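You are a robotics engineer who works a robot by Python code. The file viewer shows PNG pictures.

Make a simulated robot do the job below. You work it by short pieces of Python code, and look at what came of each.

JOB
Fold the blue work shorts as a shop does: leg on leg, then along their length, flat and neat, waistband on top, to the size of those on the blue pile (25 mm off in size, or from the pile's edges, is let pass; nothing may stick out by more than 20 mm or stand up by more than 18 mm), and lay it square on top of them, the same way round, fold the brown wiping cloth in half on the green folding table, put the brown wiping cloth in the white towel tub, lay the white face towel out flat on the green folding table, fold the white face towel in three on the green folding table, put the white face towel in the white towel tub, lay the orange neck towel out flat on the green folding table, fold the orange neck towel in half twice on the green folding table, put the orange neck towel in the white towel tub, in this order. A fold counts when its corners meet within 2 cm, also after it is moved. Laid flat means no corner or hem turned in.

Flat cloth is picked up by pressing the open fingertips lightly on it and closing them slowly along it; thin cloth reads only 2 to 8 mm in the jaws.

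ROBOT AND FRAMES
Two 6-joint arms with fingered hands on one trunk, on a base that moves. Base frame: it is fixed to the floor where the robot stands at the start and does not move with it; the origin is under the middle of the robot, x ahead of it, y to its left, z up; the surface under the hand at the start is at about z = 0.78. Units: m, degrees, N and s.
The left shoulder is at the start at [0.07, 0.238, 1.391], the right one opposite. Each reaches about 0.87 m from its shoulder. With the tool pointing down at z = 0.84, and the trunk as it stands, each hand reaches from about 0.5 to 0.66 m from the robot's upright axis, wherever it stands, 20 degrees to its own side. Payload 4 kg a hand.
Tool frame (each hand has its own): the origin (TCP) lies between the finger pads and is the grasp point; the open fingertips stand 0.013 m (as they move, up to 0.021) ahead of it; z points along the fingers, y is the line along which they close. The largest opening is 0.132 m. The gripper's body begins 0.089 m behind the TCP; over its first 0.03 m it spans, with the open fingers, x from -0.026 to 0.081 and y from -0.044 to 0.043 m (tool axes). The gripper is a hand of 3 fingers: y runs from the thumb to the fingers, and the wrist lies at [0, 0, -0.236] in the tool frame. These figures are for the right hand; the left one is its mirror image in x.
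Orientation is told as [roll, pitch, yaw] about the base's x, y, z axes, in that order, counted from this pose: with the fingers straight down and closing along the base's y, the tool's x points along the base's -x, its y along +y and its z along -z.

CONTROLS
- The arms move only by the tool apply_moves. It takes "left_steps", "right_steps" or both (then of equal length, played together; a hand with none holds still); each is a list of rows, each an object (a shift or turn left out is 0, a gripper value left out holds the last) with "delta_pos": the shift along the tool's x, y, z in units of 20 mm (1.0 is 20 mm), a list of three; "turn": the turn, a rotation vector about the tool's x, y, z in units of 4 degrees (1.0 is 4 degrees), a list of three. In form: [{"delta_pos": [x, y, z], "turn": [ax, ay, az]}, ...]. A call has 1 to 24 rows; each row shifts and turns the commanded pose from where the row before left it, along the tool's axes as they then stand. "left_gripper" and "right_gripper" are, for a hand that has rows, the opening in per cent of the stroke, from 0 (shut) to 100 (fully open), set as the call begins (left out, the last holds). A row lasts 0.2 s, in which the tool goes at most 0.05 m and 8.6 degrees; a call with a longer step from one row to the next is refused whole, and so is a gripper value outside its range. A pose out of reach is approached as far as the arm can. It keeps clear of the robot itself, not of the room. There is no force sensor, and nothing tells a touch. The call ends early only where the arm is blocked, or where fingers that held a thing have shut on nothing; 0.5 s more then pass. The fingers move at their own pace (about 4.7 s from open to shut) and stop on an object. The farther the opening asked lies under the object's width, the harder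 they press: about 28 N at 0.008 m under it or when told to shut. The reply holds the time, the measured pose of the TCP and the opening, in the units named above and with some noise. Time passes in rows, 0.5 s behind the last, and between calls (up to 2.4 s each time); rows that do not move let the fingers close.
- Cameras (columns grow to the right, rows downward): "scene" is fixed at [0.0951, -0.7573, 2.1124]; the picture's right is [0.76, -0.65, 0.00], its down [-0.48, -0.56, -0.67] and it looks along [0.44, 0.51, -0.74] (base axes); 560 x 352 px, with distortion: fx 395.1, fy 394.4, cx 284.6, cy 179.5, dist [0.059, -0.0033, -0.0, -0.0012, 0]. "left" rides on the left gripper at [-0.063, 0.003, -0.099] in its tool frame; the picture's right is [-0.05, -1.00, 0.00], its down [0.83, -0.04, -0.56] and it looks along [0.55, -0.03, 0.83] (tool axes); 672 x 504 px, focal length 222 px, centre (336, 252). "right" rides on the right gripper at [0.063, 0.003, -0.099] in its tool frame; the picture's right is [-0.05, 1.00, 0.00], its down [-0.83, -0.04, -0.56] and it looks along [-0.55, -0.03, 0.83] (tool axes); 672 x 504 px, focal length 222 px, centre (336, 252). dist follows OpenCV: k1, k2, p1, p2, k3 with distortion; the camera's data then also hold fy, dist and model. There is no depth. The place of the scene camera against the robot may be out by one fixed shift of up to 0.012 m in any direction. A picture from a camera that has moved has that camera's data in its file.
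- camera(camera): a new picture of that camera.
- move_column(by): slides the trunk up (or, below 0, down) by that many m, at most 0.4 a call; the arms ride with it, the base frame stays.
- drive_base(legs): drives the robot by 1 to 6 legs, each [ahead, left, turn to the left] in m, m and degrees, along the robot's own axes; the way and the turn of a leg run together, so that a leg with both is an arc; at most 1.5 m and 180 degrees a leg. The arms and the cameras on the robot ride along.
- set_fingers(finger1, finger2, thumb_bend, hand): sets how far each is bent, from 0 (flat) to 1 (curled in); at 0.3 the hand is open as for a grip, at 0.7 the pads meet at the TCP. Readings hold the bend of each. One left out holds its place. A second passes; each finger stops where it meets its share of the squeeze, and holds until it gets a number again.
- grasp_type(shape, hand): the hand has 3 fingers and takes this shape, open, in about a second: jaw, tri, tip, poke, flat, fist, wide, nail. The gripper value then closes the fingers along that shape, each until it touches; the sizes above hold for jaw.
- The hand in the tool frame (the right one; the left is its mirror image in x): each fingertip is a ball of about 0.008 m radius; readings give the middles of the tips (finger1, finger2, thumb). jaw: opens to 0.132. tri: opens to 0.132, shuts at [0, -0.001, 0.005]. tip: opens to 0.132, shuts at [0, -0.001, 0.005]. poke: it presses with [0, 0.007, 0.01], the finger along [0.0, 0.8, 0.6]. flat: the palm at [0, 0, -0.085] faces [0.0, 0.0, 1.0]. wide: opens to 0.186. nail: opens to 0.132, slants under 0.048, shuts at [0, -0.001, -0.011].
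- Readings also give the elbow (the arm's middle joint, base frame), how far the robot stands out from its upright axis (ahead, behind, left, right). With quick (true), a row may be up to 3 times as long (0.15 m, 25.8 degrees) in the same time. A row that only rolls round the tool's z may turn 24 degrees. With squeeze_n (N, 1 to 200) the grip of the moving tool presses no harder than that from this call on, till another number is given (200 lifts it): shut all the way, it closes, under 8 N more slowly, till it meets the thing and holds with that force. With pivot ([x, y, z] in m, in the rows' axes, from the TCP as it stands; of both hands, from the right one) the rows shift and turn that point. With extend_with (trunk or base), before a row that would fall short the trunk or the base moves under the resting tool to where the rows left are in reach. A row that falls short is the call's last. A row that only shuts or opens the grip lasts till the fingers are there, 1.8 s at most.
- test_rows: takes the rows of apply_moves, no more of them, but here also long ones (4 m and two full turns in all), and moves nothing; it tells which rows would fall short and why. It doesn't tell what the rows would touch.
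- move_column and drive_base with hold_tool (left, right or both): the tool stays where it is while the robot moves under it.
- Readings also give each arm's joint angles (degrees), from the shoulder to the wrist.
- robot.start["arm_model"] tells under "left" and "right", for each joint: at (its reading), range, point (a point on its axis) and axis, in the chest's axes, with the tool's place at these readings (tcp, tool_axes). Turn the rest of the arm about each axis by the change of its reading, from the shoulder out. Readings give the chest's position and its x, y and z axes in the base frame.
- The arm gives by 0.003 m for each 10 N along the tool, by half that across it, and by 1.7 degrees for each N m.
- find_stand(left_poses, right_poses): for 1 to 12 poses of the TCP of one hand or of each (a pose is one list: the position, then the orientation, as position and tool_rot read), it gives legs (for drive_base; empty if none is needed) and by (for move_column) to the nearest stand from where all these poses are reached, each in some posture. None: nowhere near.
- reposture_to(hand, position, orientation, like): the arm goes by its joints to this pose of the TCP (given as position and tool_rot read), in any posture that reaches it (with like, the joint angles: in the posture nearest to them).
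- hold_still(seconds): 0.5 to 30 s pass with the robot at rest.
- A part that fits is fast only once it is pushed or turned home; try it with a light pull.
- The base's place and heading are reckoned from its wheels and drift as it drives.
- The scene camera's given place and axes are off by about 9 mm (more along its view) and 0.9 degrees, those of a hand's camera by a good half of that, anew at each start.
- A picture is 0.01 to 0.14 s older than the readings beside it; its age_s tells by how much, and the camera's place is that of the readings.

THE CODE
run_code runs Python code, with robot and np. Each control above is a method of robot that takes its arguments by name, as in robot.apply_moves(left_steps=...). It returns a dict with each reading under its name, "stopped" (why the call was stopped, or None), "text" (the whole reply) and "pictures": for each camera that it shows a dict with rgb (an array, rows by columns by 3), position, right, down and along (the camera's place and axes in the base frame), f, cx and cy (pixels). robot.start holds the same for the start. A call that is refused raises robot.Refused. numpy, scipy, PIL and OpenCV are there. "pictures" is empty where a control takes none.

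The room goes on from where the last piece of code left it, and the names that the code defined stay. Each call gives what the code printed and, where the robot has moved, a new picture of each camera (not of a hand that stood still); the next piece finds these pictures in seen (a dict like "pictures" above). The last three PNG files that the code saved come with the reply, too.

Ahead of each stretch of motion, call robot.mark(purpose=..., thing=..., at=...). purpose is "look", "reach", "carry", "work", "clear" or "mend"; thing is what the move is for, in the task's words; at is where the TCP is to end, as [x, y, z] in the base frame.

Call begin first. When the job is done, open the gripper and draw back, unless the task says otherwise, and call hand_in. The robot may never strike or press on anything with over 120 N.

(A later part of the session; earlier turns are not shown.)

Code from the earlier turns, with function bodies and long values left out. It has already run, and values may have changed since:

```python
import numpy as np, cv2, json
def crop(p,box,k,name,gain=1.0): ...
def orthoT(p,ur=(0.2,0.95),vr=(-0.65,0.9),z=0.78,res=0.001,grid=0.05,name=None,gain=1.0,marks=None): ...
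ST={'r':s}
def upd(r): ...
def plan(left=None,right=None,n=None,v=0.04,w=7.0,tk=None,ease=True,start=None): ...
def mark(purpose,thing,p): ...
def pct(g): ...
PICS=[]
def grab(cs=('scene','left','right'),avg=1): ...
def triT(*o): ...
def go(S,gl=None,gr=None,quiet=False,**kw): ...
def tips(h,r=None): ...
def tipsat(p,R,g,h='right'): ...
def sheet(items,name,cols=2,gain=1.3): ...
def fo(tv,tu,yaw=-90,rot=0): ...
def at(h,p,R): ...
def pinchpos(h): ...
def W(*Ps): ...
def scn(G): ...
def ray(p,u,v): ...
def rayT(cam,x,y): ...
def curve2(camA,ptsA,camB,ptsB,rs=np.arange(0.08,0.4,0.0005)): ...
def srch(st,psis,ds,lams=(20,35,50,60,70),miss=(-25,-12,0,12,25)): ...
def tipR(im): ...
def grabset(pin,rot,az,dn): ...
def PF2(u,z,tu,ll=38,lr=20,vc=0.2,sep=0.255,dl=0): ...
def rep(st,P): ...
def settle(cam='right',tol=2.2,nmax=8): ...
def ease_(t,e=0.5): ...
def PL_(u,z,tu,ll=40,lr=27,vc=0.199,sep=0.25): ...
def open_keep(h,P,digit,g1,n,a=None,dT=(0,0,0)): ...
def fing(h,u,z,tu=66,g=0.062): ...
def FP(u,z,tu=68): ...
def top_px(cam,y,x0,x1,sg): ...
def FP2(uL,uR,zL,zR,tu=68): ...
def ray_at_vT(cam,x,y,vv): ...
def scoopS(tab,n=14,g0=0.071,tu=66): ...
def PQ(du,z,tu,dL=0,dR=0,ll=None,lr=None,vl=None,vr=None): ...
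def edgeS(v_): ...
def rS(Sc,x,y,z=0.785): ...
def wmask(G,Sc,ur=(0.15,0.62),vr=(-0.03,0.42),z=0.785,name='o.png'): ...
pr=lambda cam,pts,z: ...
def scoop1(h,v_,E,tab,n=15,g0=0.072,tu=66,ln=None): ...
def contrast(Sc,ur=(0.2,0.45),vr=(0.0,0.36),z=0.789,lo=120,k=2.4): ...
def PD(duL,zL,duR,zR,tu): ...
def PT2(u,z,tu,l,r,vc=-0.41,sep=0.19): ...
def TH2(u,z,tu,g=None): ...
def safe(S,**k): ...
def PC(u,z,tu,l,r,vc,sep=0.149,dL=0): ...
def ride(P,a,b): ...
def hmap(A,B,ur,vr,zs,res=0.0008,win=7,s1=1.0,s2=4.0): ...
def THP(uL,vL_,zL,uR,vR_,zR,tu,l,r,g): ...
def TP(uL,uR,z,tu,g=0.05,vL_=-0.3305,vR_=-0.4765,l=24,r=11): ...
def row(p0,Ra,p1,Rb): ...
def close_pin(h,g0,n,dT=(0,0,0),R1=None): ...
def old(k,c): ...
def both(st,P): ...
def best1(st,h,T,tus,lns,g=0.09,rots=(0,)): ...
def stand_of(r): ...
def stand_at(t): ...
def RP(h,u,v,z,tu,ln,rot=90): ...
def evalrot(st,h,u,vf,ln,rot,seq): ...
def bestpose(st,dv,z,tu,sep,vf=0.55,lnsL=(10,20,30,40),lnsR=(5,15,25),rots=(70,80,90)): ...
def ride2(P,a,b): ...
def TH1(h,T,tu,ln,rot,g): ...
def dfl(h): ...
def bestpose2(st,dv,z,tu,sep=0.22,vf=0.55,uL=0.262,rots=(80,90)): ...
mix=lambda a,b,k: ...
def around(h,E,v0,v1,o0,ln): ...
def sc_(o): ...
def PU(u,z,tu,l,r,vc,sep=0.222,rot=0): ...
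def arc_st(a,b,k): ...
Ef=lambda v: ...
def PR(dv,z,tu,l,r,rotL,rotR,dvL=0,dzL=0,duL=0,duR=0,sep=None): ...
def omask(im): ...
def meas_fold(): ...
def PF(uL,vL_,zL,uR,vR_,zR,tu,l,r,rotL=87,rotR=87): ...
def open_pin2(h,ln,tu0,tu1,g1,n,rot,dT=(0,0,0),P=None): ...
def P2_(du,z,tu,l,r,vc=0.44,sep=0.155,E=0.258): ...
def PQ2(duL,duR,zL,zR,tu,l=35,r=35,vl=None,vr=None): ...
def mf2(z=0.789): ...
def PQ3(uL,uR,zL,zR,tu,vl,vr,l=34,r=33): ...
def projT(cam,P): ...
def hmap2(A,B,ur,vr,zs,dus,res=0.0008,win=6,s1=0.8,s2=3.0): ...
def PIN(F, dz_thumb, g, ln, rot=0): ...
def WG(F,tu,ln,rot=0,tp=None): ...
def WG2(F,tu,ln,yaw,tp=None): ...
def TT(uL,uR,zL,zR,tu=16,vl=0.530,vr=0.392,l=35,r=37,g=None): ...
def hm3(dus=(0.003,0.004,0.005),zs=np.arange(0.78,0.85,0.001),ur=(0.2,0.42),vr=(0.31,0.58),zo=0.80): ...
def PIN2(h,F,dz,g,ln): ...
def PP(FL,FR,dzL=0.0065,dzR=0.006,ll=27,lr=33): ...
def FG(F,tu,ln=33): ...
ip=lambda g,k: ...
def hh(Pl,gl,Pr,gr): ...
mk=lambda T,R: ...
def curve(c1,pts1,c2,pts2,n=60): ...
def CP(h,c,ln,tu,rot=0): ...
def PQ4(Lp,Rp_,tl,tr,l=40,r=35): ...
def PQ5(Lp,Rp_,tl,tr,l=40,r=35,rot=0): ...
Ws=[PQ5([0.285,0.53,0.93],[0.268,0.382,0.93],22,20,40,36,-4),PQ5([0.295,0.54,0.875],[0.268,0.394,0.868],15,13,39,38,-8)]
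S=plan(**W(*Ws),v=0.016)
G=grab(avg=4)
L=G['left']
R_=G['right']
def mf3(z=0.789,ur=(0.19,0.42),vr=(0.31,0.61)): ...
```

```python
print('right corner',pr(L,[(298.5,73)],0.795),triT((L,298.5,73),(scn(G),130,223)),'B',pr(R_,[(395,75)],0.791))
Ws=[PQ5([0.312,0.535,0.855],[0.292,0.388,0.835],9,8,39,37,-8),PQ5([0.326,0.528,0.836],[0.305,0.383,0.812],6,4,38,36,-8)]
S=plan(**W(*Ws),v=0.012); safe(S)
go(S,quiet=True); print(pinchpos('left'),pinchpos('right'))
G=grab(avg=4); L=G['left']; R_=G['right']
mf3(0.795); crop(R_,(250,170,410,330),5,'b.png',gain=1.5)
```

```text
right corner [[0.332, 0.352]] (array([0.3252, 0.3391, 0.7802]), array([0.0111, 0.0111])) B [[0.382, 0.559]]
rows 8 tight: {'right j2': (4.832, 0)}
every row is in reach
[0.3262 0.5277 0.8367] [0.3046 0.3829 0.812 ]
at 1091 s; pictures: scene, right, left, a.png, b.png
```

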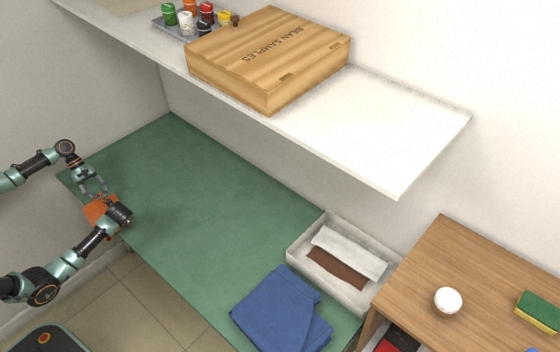

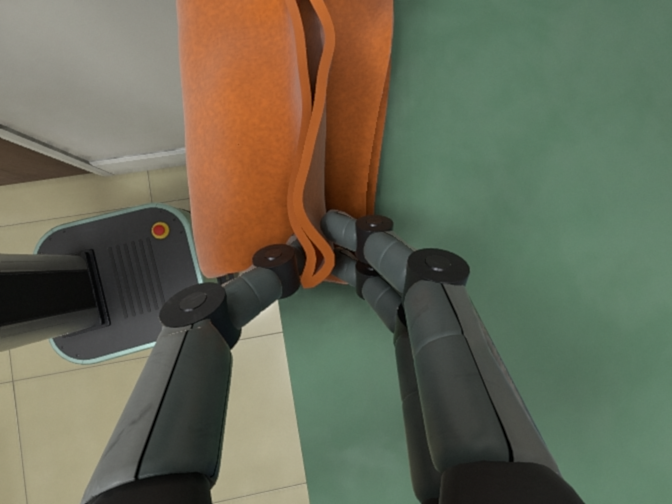

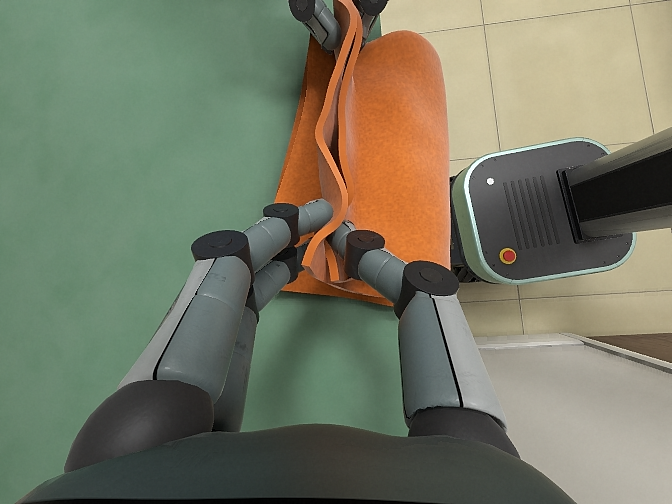

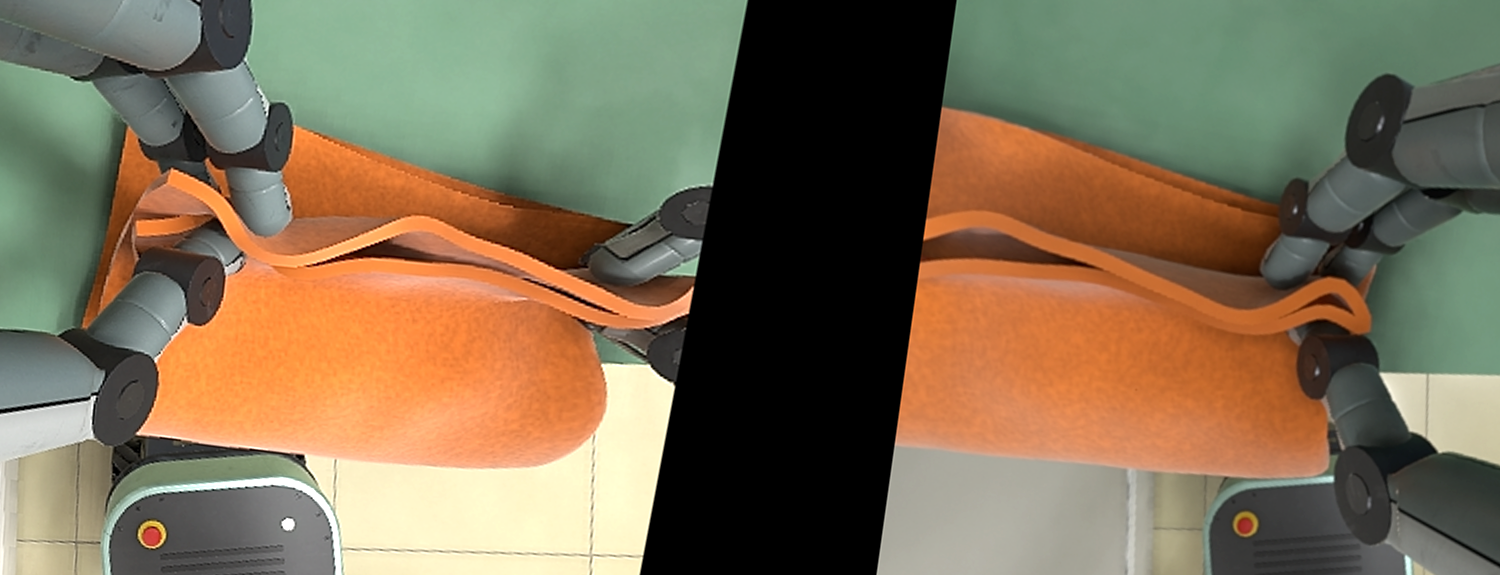

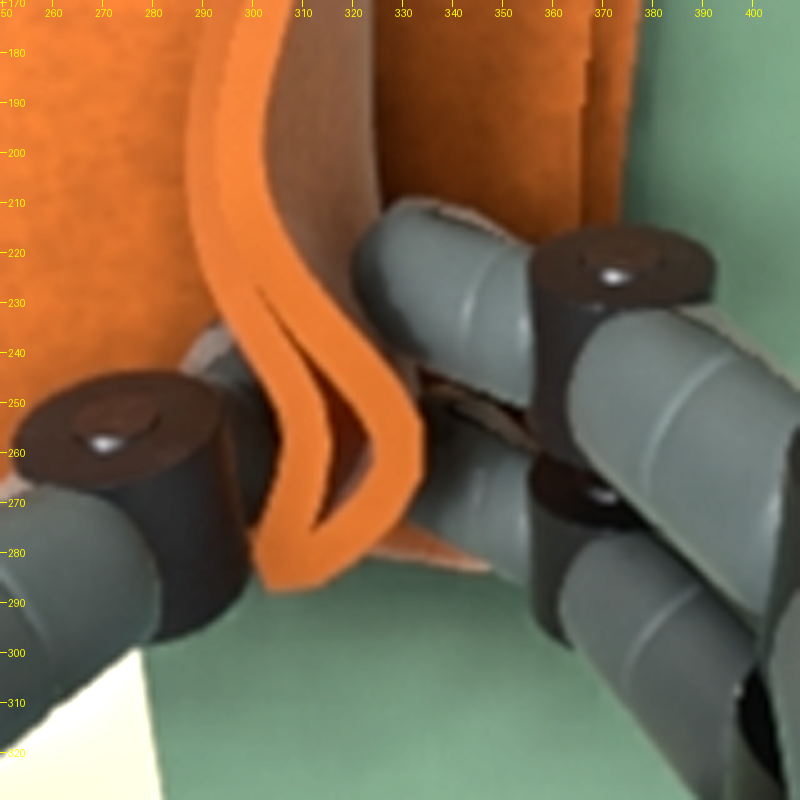

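```python
P1=PQ5([0.327,0.528,0.834],[0.304,0.380,0.8003],6,3,38,36,-8); P2=PQ5([0.334,0.528,0.828],[0.346,0.376,0.8003],5,3,38,35,0)
S1=plan(**W(P1),n=4); S2=plan(**W(P2),start=P1,v=0.007); S={h:S1[h]+S2[h] for h in S1}; safe(S)
go(S1,quiet=True); dfl('right')
go(S2,quiet=True); dfl('right'); print(pinchpos('left'),pinchpos('right'))
G=grab(avg=4); L=G['left']; R_=G['right']
mf3(0.795); crop(G['scene'],(60,170,160,270),9,'b.png',gain=1.2)
```

```text
rows 13 tight: {'right j2': (10.096, 0)}
every row is in reach
right dp [0.2 1.6 3.6] tips [[0.3145, 0.3903, 0.8116], [0.3133, 0.3713, 0.7968], [0.2959, 0.3827, 0.8037]] bend [0.71, 0.71, 0.69] thumb tool [0.0, -0.0125, 0.005]
right dp [-1.9  0.5  1.6] tips [[0.3531, 0.3867, 0.8092], [0.3545, 0.3674, 0.7949], [0.3357, 0.3764, 0.8017]] bend [0.71, 0.71, 0.69] thumb tool [0.0, -0.0125, 0.005]
[0.3334 0.5273 0.8289] [0.3441 0.3765 0.8019]
at 1094 s; pictures: scene, right, left, a.png, b.png
```

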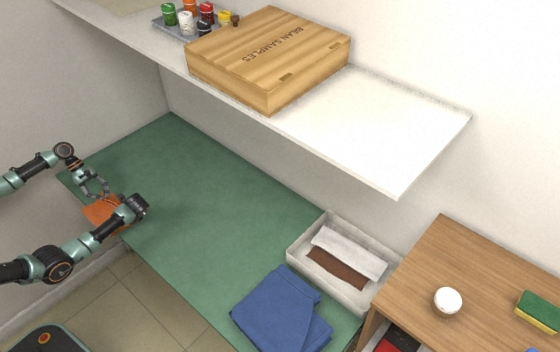

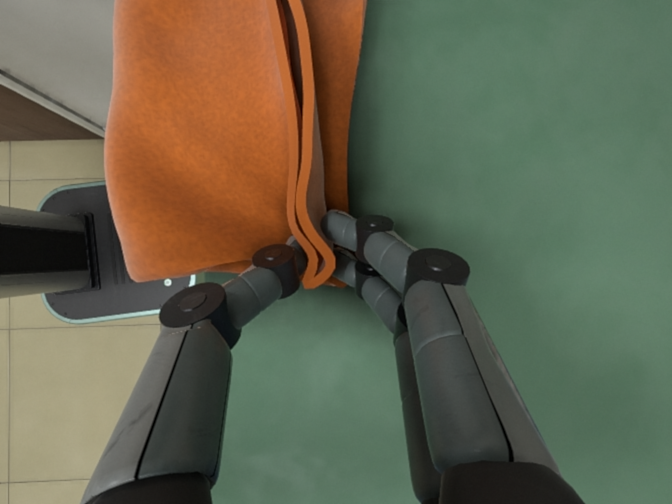

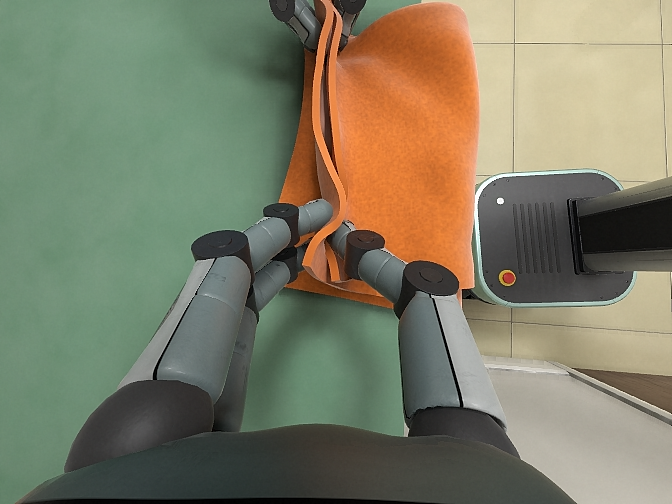

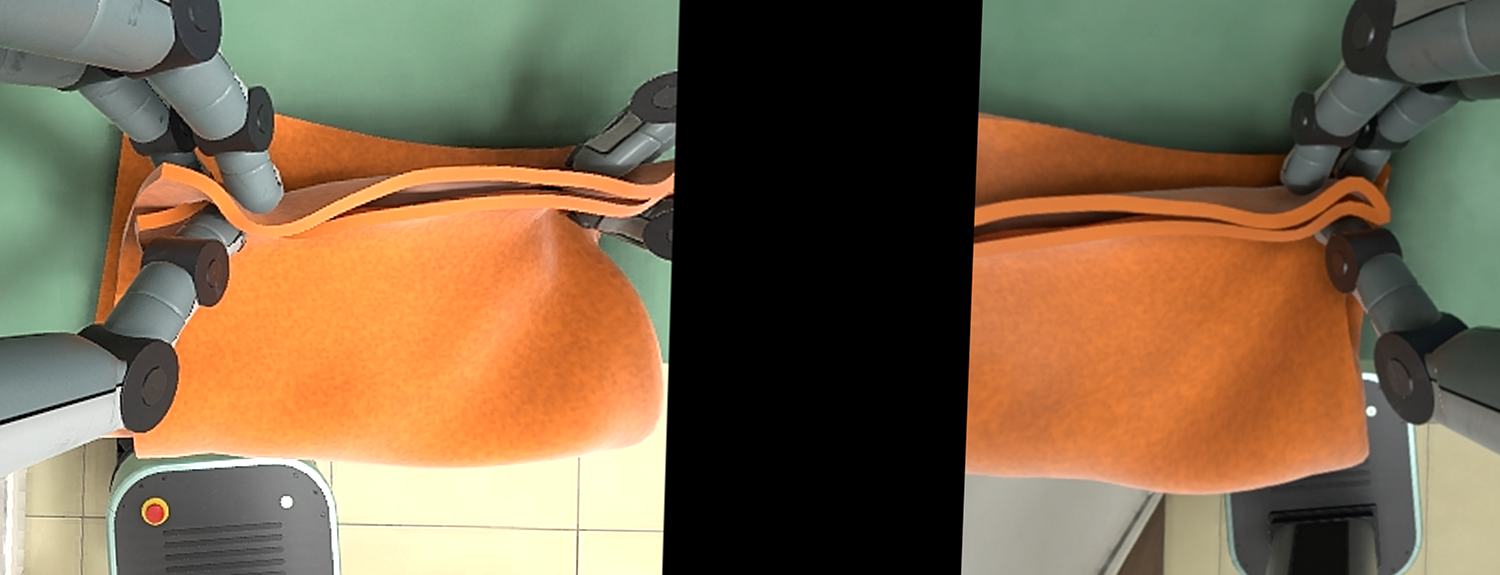

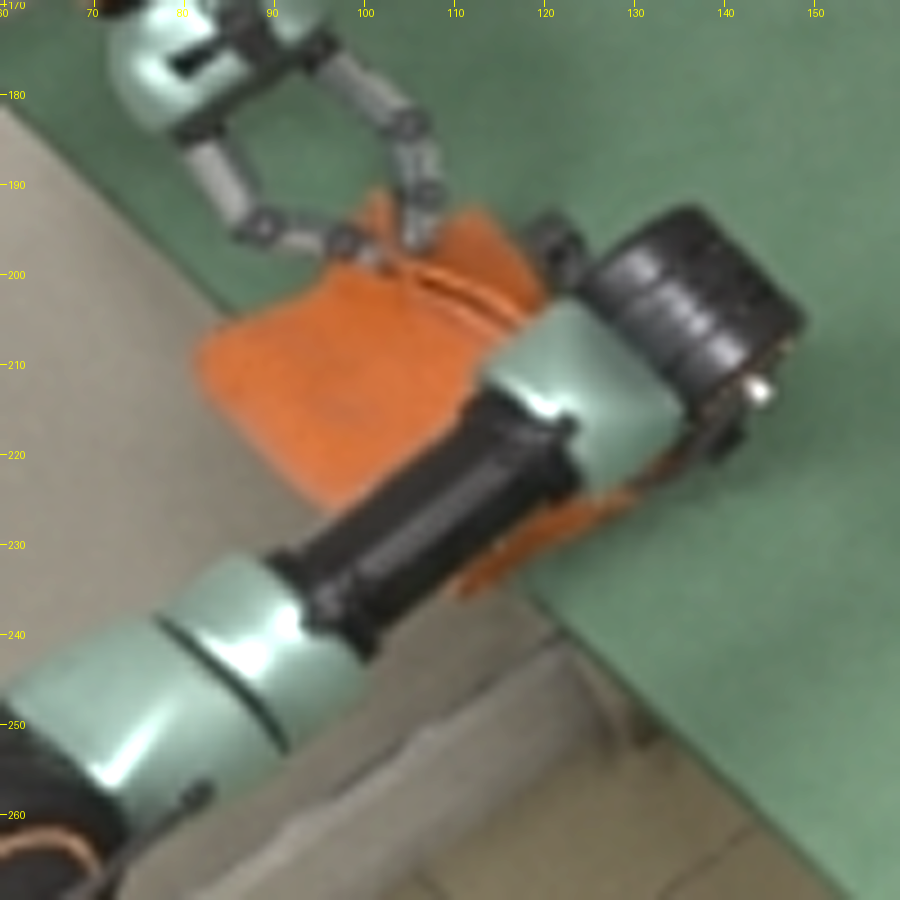

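```python
Sc=scn(G)
print('C corner',triT((L,307,265.5),(Sc,101.3,190.5)),'pinch',pinchpos('left'),'tips',tips('left').round(3).tolist())
for z in (0.84,0.85,0.86,0.87): print(z,'C',pr(L,[(307,265.5)],z),'D',pr(L,[(337,279)],z))
print('B',pr(L,[(286,289),(290,165),(305,55)],0.791),pr(R_,[(366,5),(352,100),(348,205),(347,287)],0.792))
crop(L,(260,180,420,320),6,'a.png',gain=1.2)
Rq=old(len(PICS)-5,'right'); print([ (k,round(PICS[k][0],1)) for k in range(len(PICS)-8,len(PICS))])
```

```text
C corner (array([0.3376, 0.5462, 0.8182]), array([0.0092, 0.0092])) pinch [0.3334 0.5273 0.8289] tips [[0.338, 0.517, 0.835], [0.341, 0.537, 0.822], [0.327, 0.528, 0.829]]
0.84 C [[0.343, 0.546]] D [[0.328, 0.552]]
0.85 C [[0.341, 0.546]] D [[0.327, 0.551]]
0.86 C [[0.339, 0.546]] D [[0.327, 0.551]]
0.87 C [[0.337, 0.546]] D [[0.326, 0.55]]
B [[0.366, 0.563], [0.369, 0.47], [0.362, 0.382]] [[0.375, 0.519], [0.364, 0.462], [0.359, 0.401], [0.356, 0.353]]
[(325, 1079.4), (326, 1080.8), (327, 1082.1), (328, 1083.5), (329, 1086.1), (330, 1088.7), (331, 1090.9), (332, 1094.4)]
at 1094 s; pictures: a.png
```

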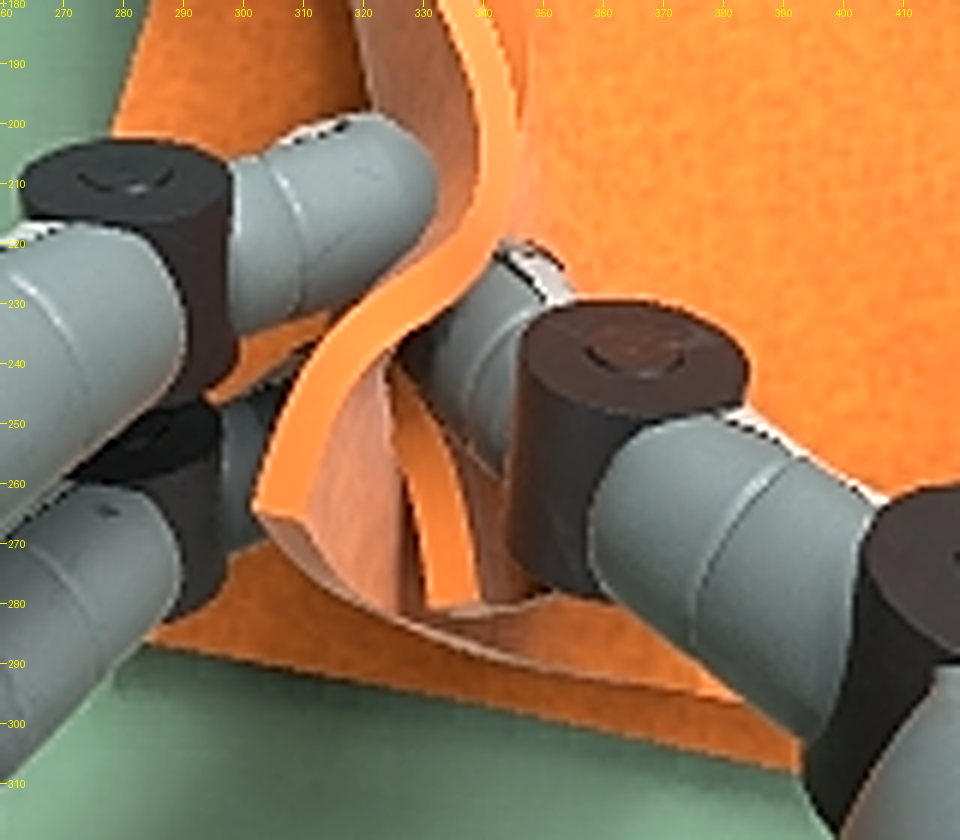

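```python
P1=PQ5([0.332,0.530,0.822],[0.343,0.376,0.8115],4,3,37,35); P2=PQ5([0.328,0.532,0.8085],[0.331,0.3745,0.8105],2,1,35,34)
S0=plan(**W(P1,P2),n=7); safe(S0); print([tipsat(*P2[h],0.004)[:,2].round(4) for h in P2])
go(S0,quiet=True); dfl('left'); dfl('right')
S={'left':open_pin2('left',-35,2,12,0.06,12,0,dT=(0,0,-0.001)),'right':open_pin2('right',34,1,14,0.06,12,0)}
safe(S)
go(S,gl=pct(0.06),gr=pct(0.06),quiet=True); dfl('left'); dfl('right')
G=grab(avg=4); L=G['left']; R_=G['right']
mf3(0.797); crop(L,(270,170,430,310),6,'b.png',gain=1.1); crop(R_,(230,170,390,330),5,'c.png',gain=1.5)
```

```text
rows 7 tight: {}
every row is in reach
[array([0.8018, 0.8156, 0.8088]), array([0.8177, 0.8042, 0.8114])]
left dp [ 1.6 -1.4  2.5] tips [[0.3357, 0.5197, 0.818], [0.337, 0.5403, 0.8041], [0.3231, 0.5308, 0.8116]] bend [0.7, 0.7, 0.7] thumb tool [-0.0002, -0.0054, 0.004]
right dp [-0.1  0.1  0.3] tips [[0.3401, 0.3849, 0.8177], [0.3411, 0.3654, 0.8037], [0.3226, 0.3745, 0.8108]] bend [0.71, 0.71, 0.69] thumb tool [0.0, -0.0125, 0.005]
rows 12 tight: {}
every row is in reach
left dp [ 0.2 -0.6  0.4] tips [[0.3945, 0.5206, 0.8304], [0.3979, 0.5409, 0.8166], [0.3213, 0.5315, 0.8071]] bend [0.52, 0.52, 0.52] thumb tool [0.0006, -0.0391, 0.0051]
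right dp [ 0.1 -0.  -0.4] tips [[0.3956, 0.3837, 0.8336], [0.3988, 0.3661, 0.8207], [0.3224, 0.375, 0.8098]] bend [0.52, 0.52, 0.52] thumb tool [0.0003, -0.0389, 0.0045]
at 1100 s; pictures: scene, right, left, a.png, b.png, c.png
```

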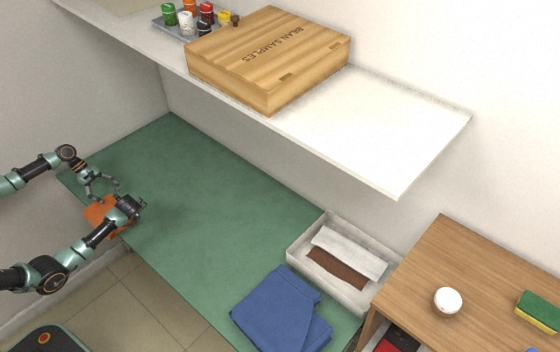

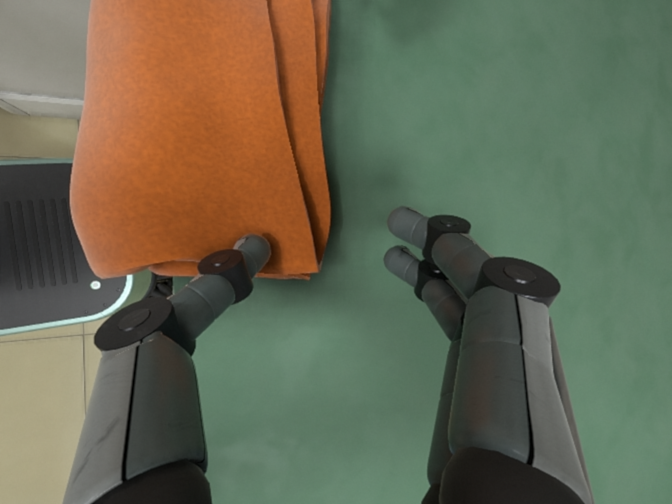

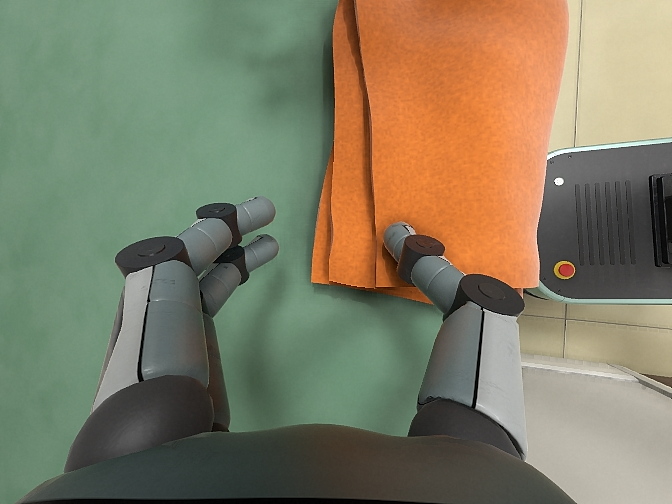

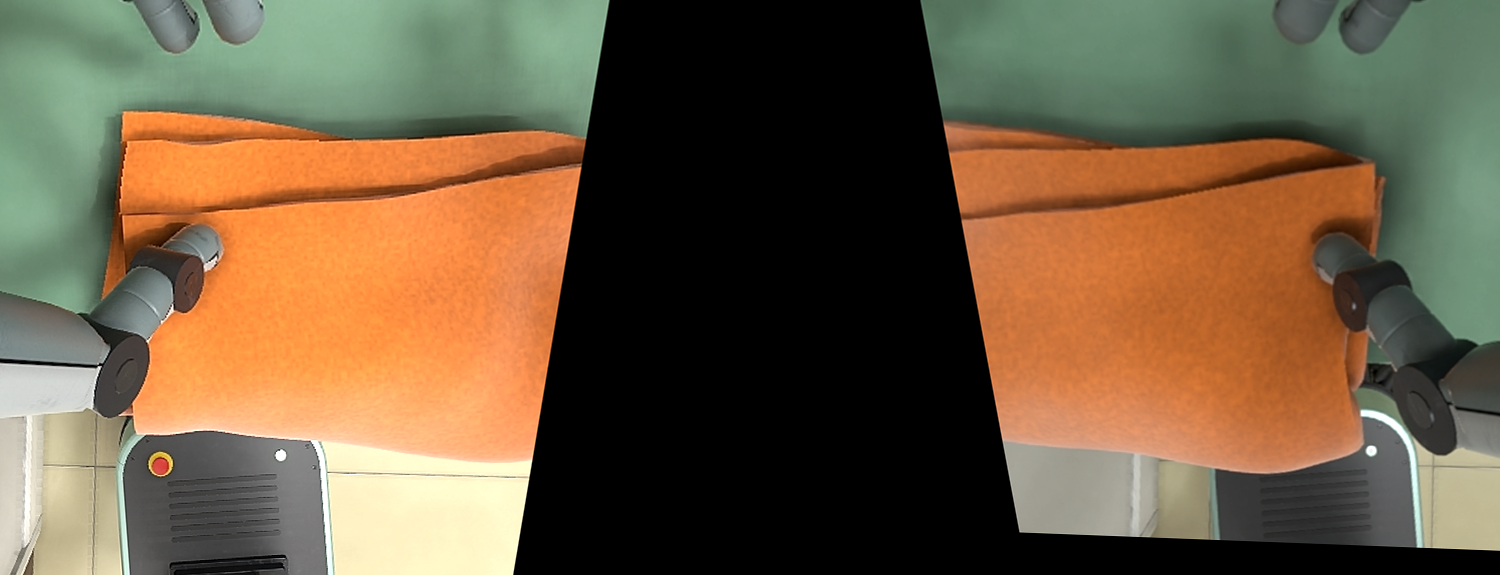

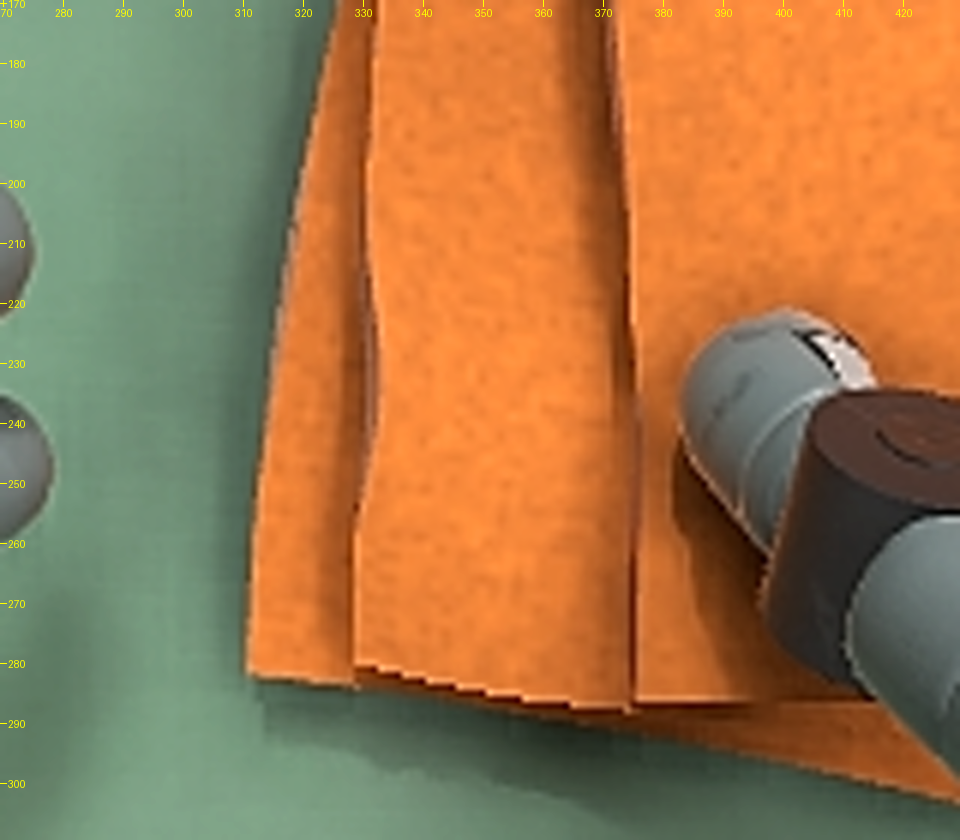

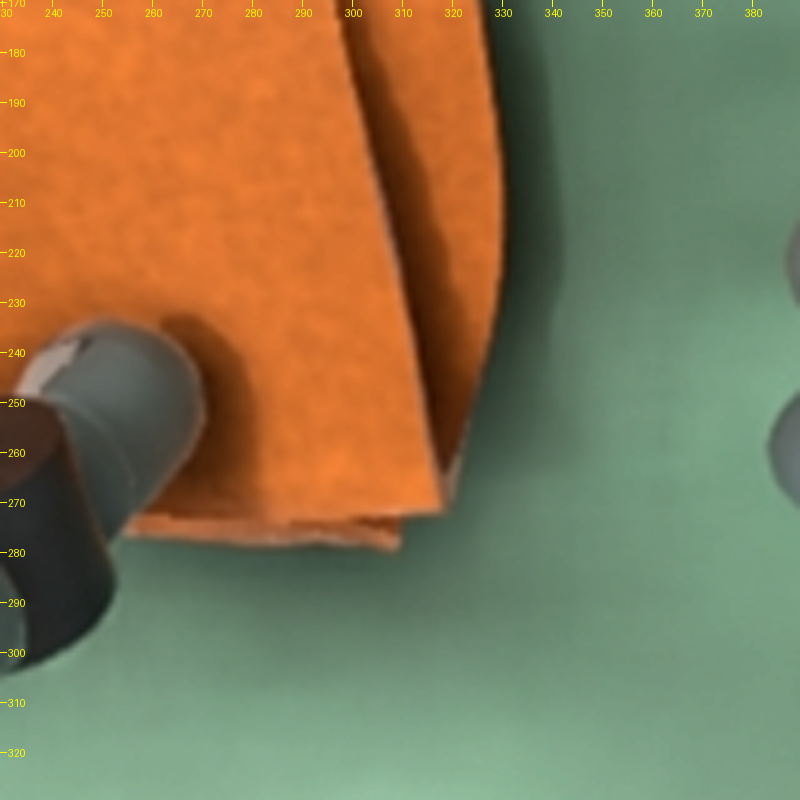

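```python
print('B',pr(L,[(310.5,281)],0.791),'C',pr(L,[(328.5,280)],0.797),'D',pr(L,[(375,286),(376,240)],0.803))
g2=0.030
def TL(T,tu,g,ln=35): return TH1('left',T,tu,ln,0,g)
gs=[max(g2,0.06-0.0056*(i+0.5)) for i in range(10)]
tab=[([0.3205,0.532,0.811],12),([0.318,0.532,0.817],12),([0.312,0.532,0.819],12),([0.307,0.532,0.818],12),([0.3055,0.532,0.814],12),([0.305,0.532,0.809],12),([0.305,0.532,0.805],12.5),([0.305,0.532,0.8025],13),([0.305,0.532,0.8012],13.5),([0.305,0.532,0.801],13.5)]
S={'left':[TL(T,tu,g) for (T,tu),g in zip(tab,gs)]}; safe(S); print(tipsat(*S['left'][-1],g2).round(4))
mark('work','orange neck towel: draw top ply to the corner',[0.345,0.532,0.81])
go(S,gl=pct(g2),quiet=True); dfl('left')
G=grab(avg=4); L=G['left']; R_=G['right']
crop(L,(260,170,420,310),6,'b.png',gain=1.1); crop(R_,(220,0,380,100),6,'c.png',gain=1.5)
```

```text
B [[0.377, 0.561]] C [[0.364, 0.559]] D [[0.334, 0.56], [0.335, 0.533]]
rows 10 tight: {'left j2': (10.209, 8)}
every row is in reach
[[0.3515 0.5413 0.8042]
 [0.3483 0.5216 0.8176]
 [0.305  0.532  0.801 ]]
left dp [-0.2 -0.7  2.3] tips [[0.3485, 0.5209, 0.8199], [0.3521, 0.5402, 0.8063], [0.3052, 0.5312, 0.8029]] bend [0.61, 0.61, 0.61] thumb tool [0.0001, -0.0232, 0.0045]
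at 1102 s; pictures: scene, left, b.png, c.png
```

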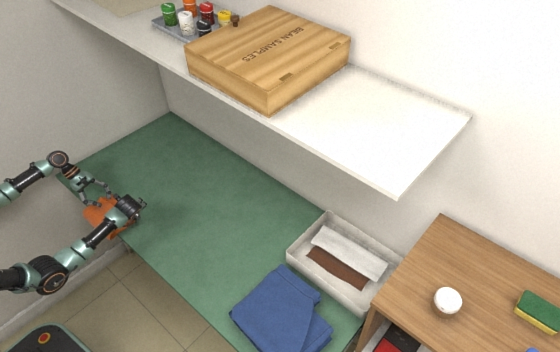

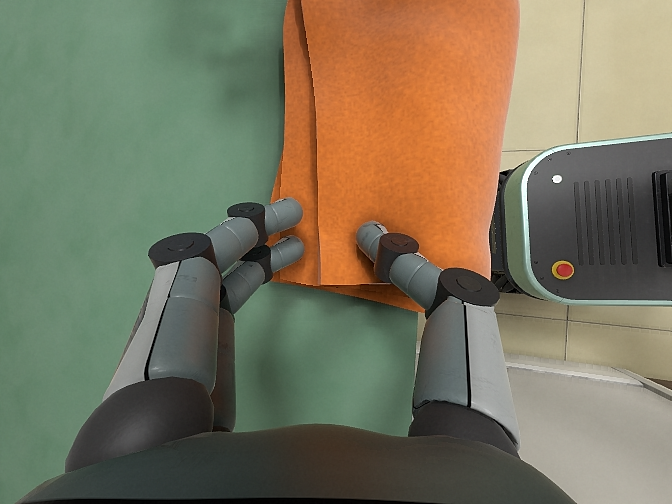

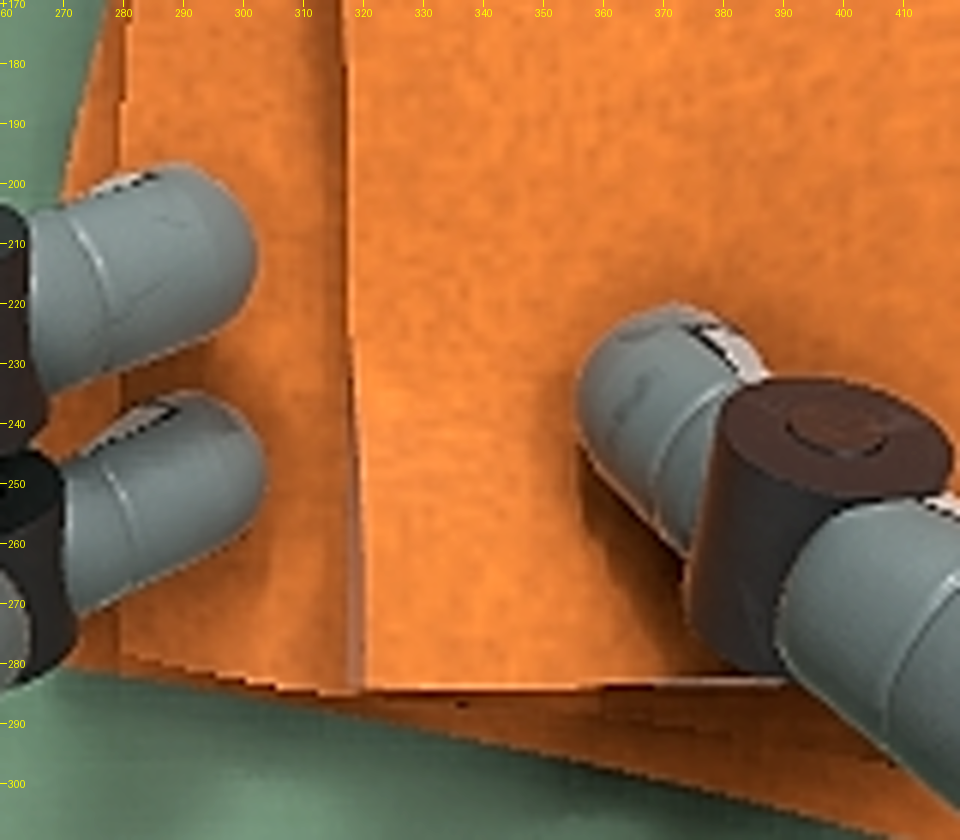

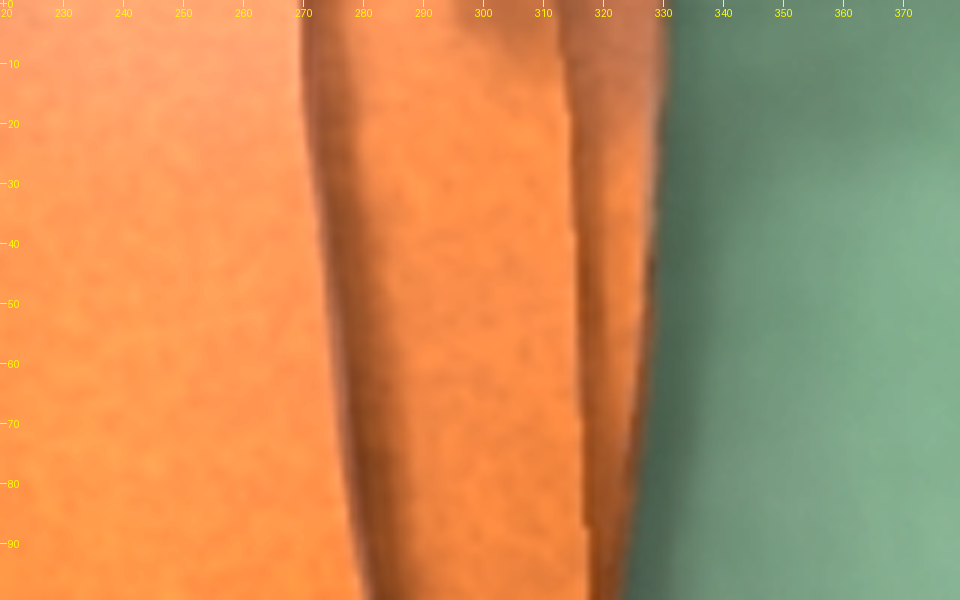

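```python
P=TL([0.305,0.532,0.801],7,g2); print(tipsat(*P,g2).round(4))
S=plan(left=[P],n=3); safe(S); go(S,quiet=True); dfl('left')
r=upd(robot.set_fingers(hand='left',finger1=0.70,finger2=0.70)); dfl('left')
G=grab(avg=4); L=G['left']; R_=G['right']
crop(L,(260,170,420,310),6,'b.png',gain=1.1)
```

```text
[[0.3516 0.5413 0.799 ]
 [0.3499 0.5216 0.8126]
 [0.305  0.532  0.801 ]]
rows 3 tight: {'left j2': (10.722, 0)}
every row is in reach
left dp [ 0.9 -0.5  2.3] tips [[0.3511, 0.521, 0.8149], [0.3532, 0.5403, 0.801], [0.3062, 0.5313, 0.8028]] bend [0.61, 0.61, 0.62] thumb tool [0.0001, -0.0232, 0.0045]
left dp [ 1.3 -0.4  2.8] tips [[0.3368, 0.5212, 0.8126], [0.342, 0.5392, 0.7987], [0.3058, 0.532, 0.8034]] bend [0.7, 0.68, 0.61] thumb tool [0.0004, -0.024, 0.0039]
at 1104 s; pictures: scene, left, b.png
```

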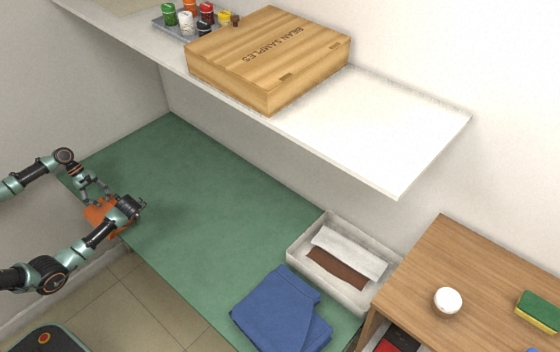

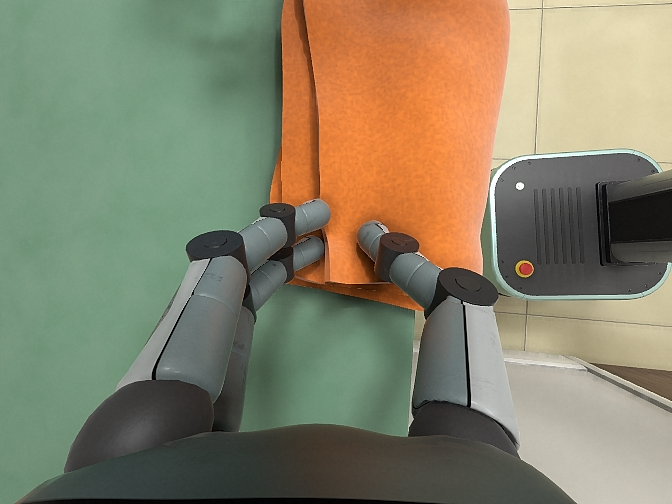

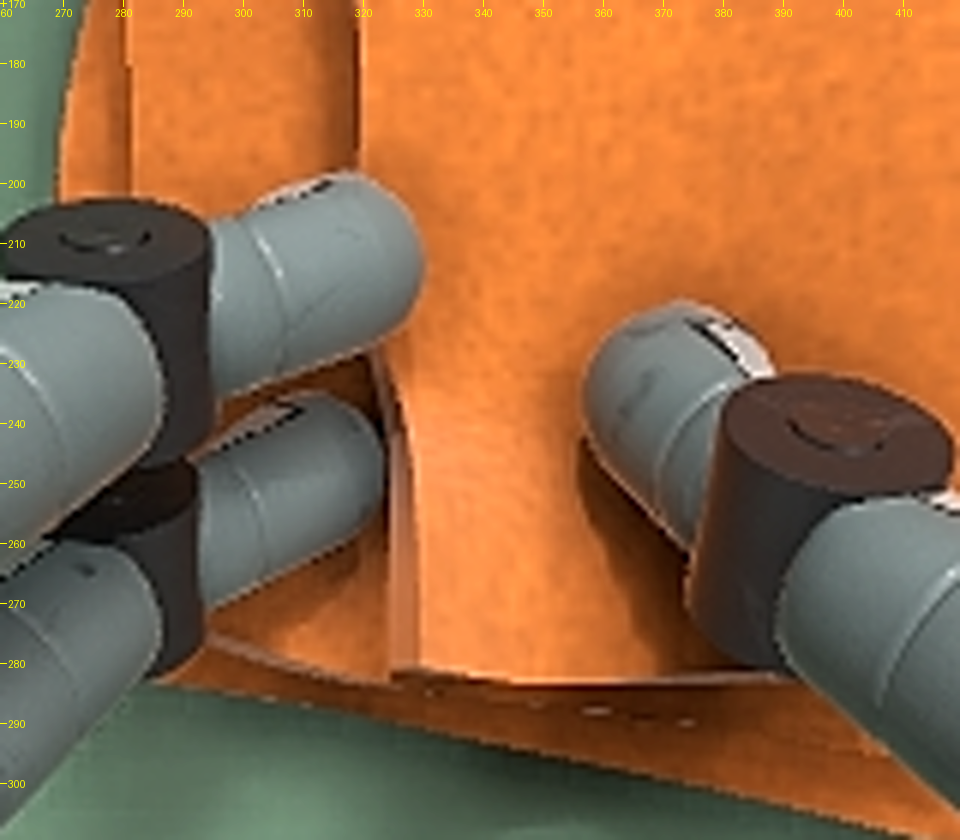

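```python
P=TL([0.305,0.532,0.8022],15,g2)
S=plan(left=[P],n=4); safe(S); go(S,quiet=True); dfl('left')
G=grab(avg=2); L=G['left']; crop(L,(260,170,420,310),5,'a.png',gain=1.1)
r=upd(robot.set_fingers(hand='left',finger1=0.83,finger2=0.83)); dfl('left')
G=grab(avg=4); L=G['left']; R_=G['right']
crop(L,(260,170,420,320),6,'b.png',gain=1.1)
```

```text
rows 4 tight: {'left j2': (9.886, 3)}
every row is in reach
left dp [-0.1 -0.4  1.7] tips [[0.334, 0.5213, 0.8167], [0.3387, 0.5407, 0.8039], [0.3045, 0.532, 0.8036]] bend [0.7, 0.69, 0.61] thumb tool [0.0004, -0.024, 0.0039]
left dp [-0.1 -0.3  1.7] tips [[0.3108, 0.5312, 0.8269], [0.316, 0.551, 0.8125], [0.3045, 0.5321, 0.8036]] bend [0.83, 0.82, 0.61] thumb tool [0.0004, -0.024, 0.0039]
at 1107 s; pictures: scene, left, a.png, b.png
```

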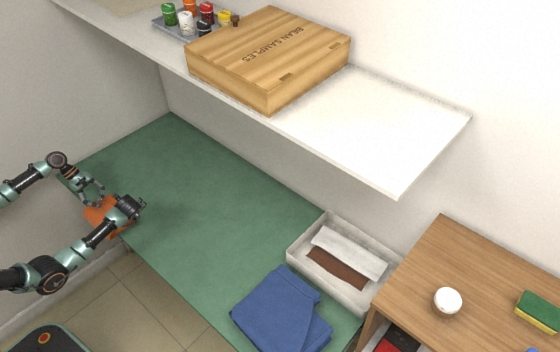

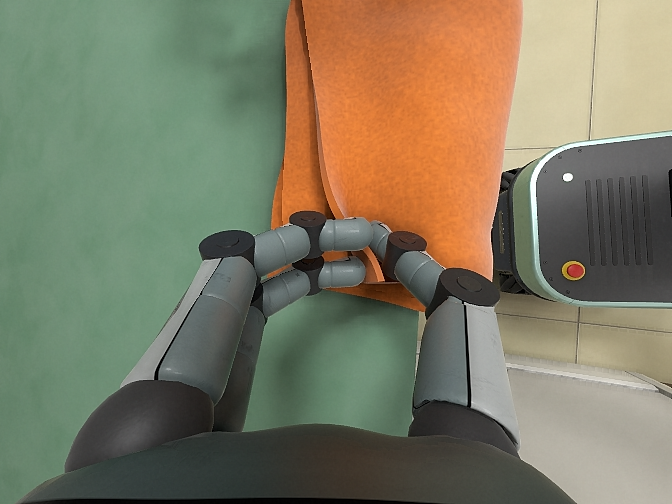

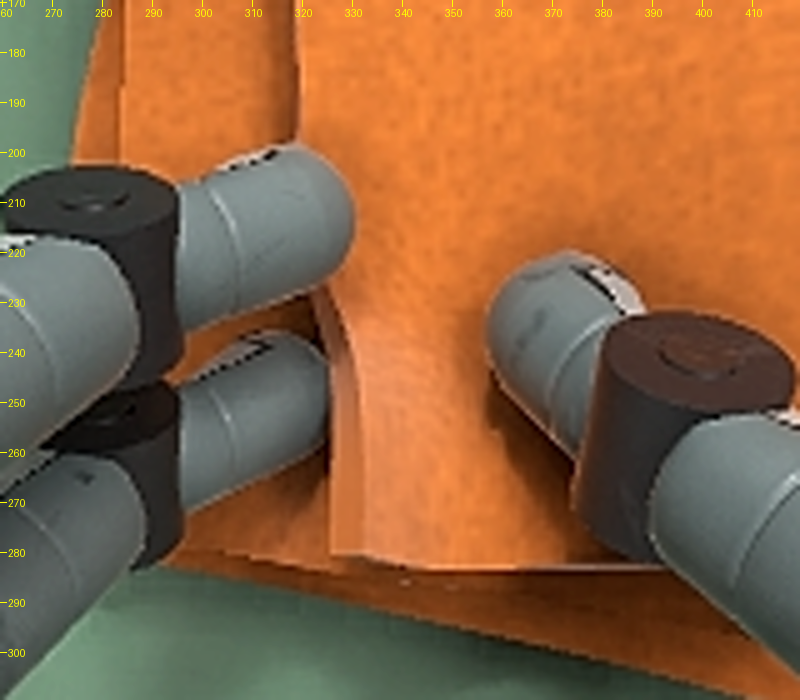

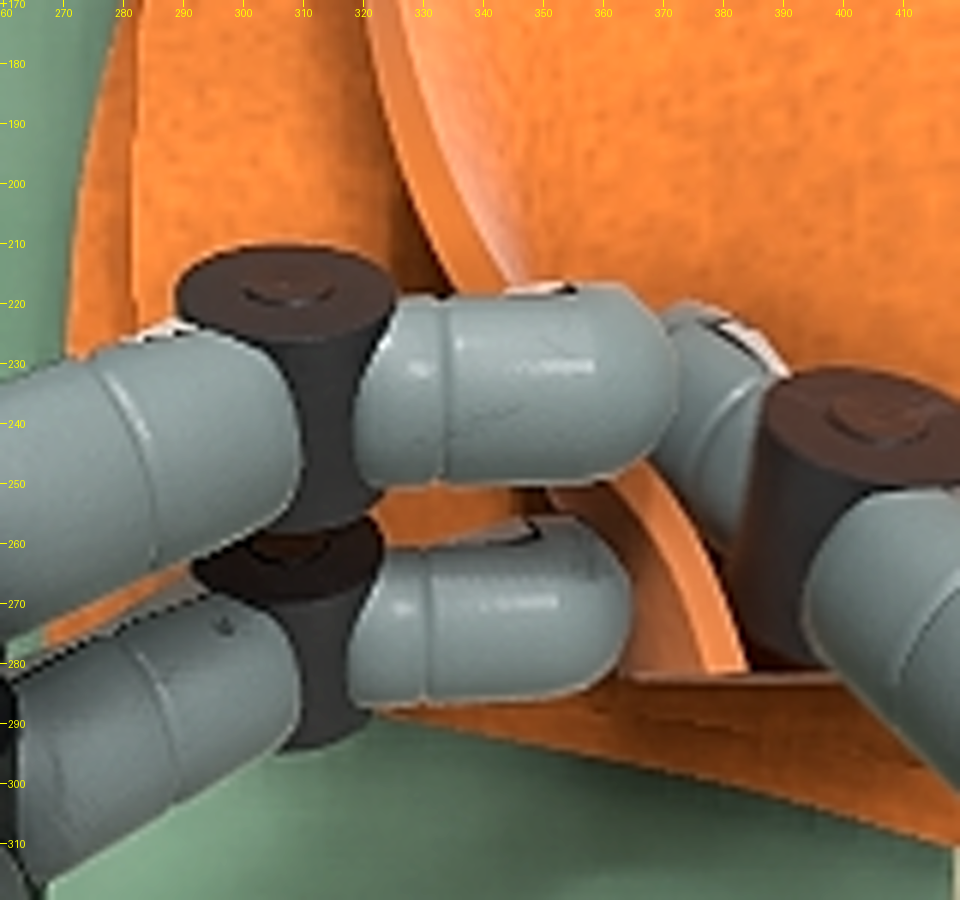

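```python
print('C',pr(L,[(282,180),(281,220)],0.797),'B',pr(L,[(271,228),(279,175)],0.791))
r=upd(robot.set_fingers(hand='left',thumb_bend=0.655)); dfl('left')
T0=tips('left')[2]; offL=np.array(ST['r']['left_fingertips'][2]); mkL=lambda T,R:(np.array(T)-R@offL,R)
S=plan(left=[mkL([T0[0]+0.001,0.532,0.811],fo(-35,15)),mkL([0.318,0.532,0.815],fo(-35,16)),mkL([0.327,0.532,0.814],fo(-35,17))],n=8); safe(S)
go(S,quiet=True); dfl('left')
G=grab(avg=4); L=G['left']; R_=G['right']
crop(L,(260,130,440,320),5,'b.png',gain=1.1); mf3(0.797)
```

```text
C [[0.365, 0.496], [0.364, 0.522]] B [[0.375, 0.527], [0.371, 0.491]]
left dp [-0.4 -0.3  0.8] tips [[0.3099, 0.5322, 0.8266], [0.3153, 0.5516, 0.8127], [0.3112, 0.5329, 0.8058]] bend [0.83, 0.83, 0.65] thumb tool [0.0004, -0.0164, 0.0025]
rows 8 tight: {'left j2': (9.748, 2)}
every row is in reach
left dp [-0.1 -0.8  0.5] tips [[0.3248, 0.5307, 0.8353], [0.3308, 0.55, 0.8215], [0.3269, 0.5313, 0.8145]] bend [0.83, 0.83, 0.65] thumb tool [0.0004, -0.0164, 0.0025]
at 1110 s; pictures: scene, left, b.png, a.png
```

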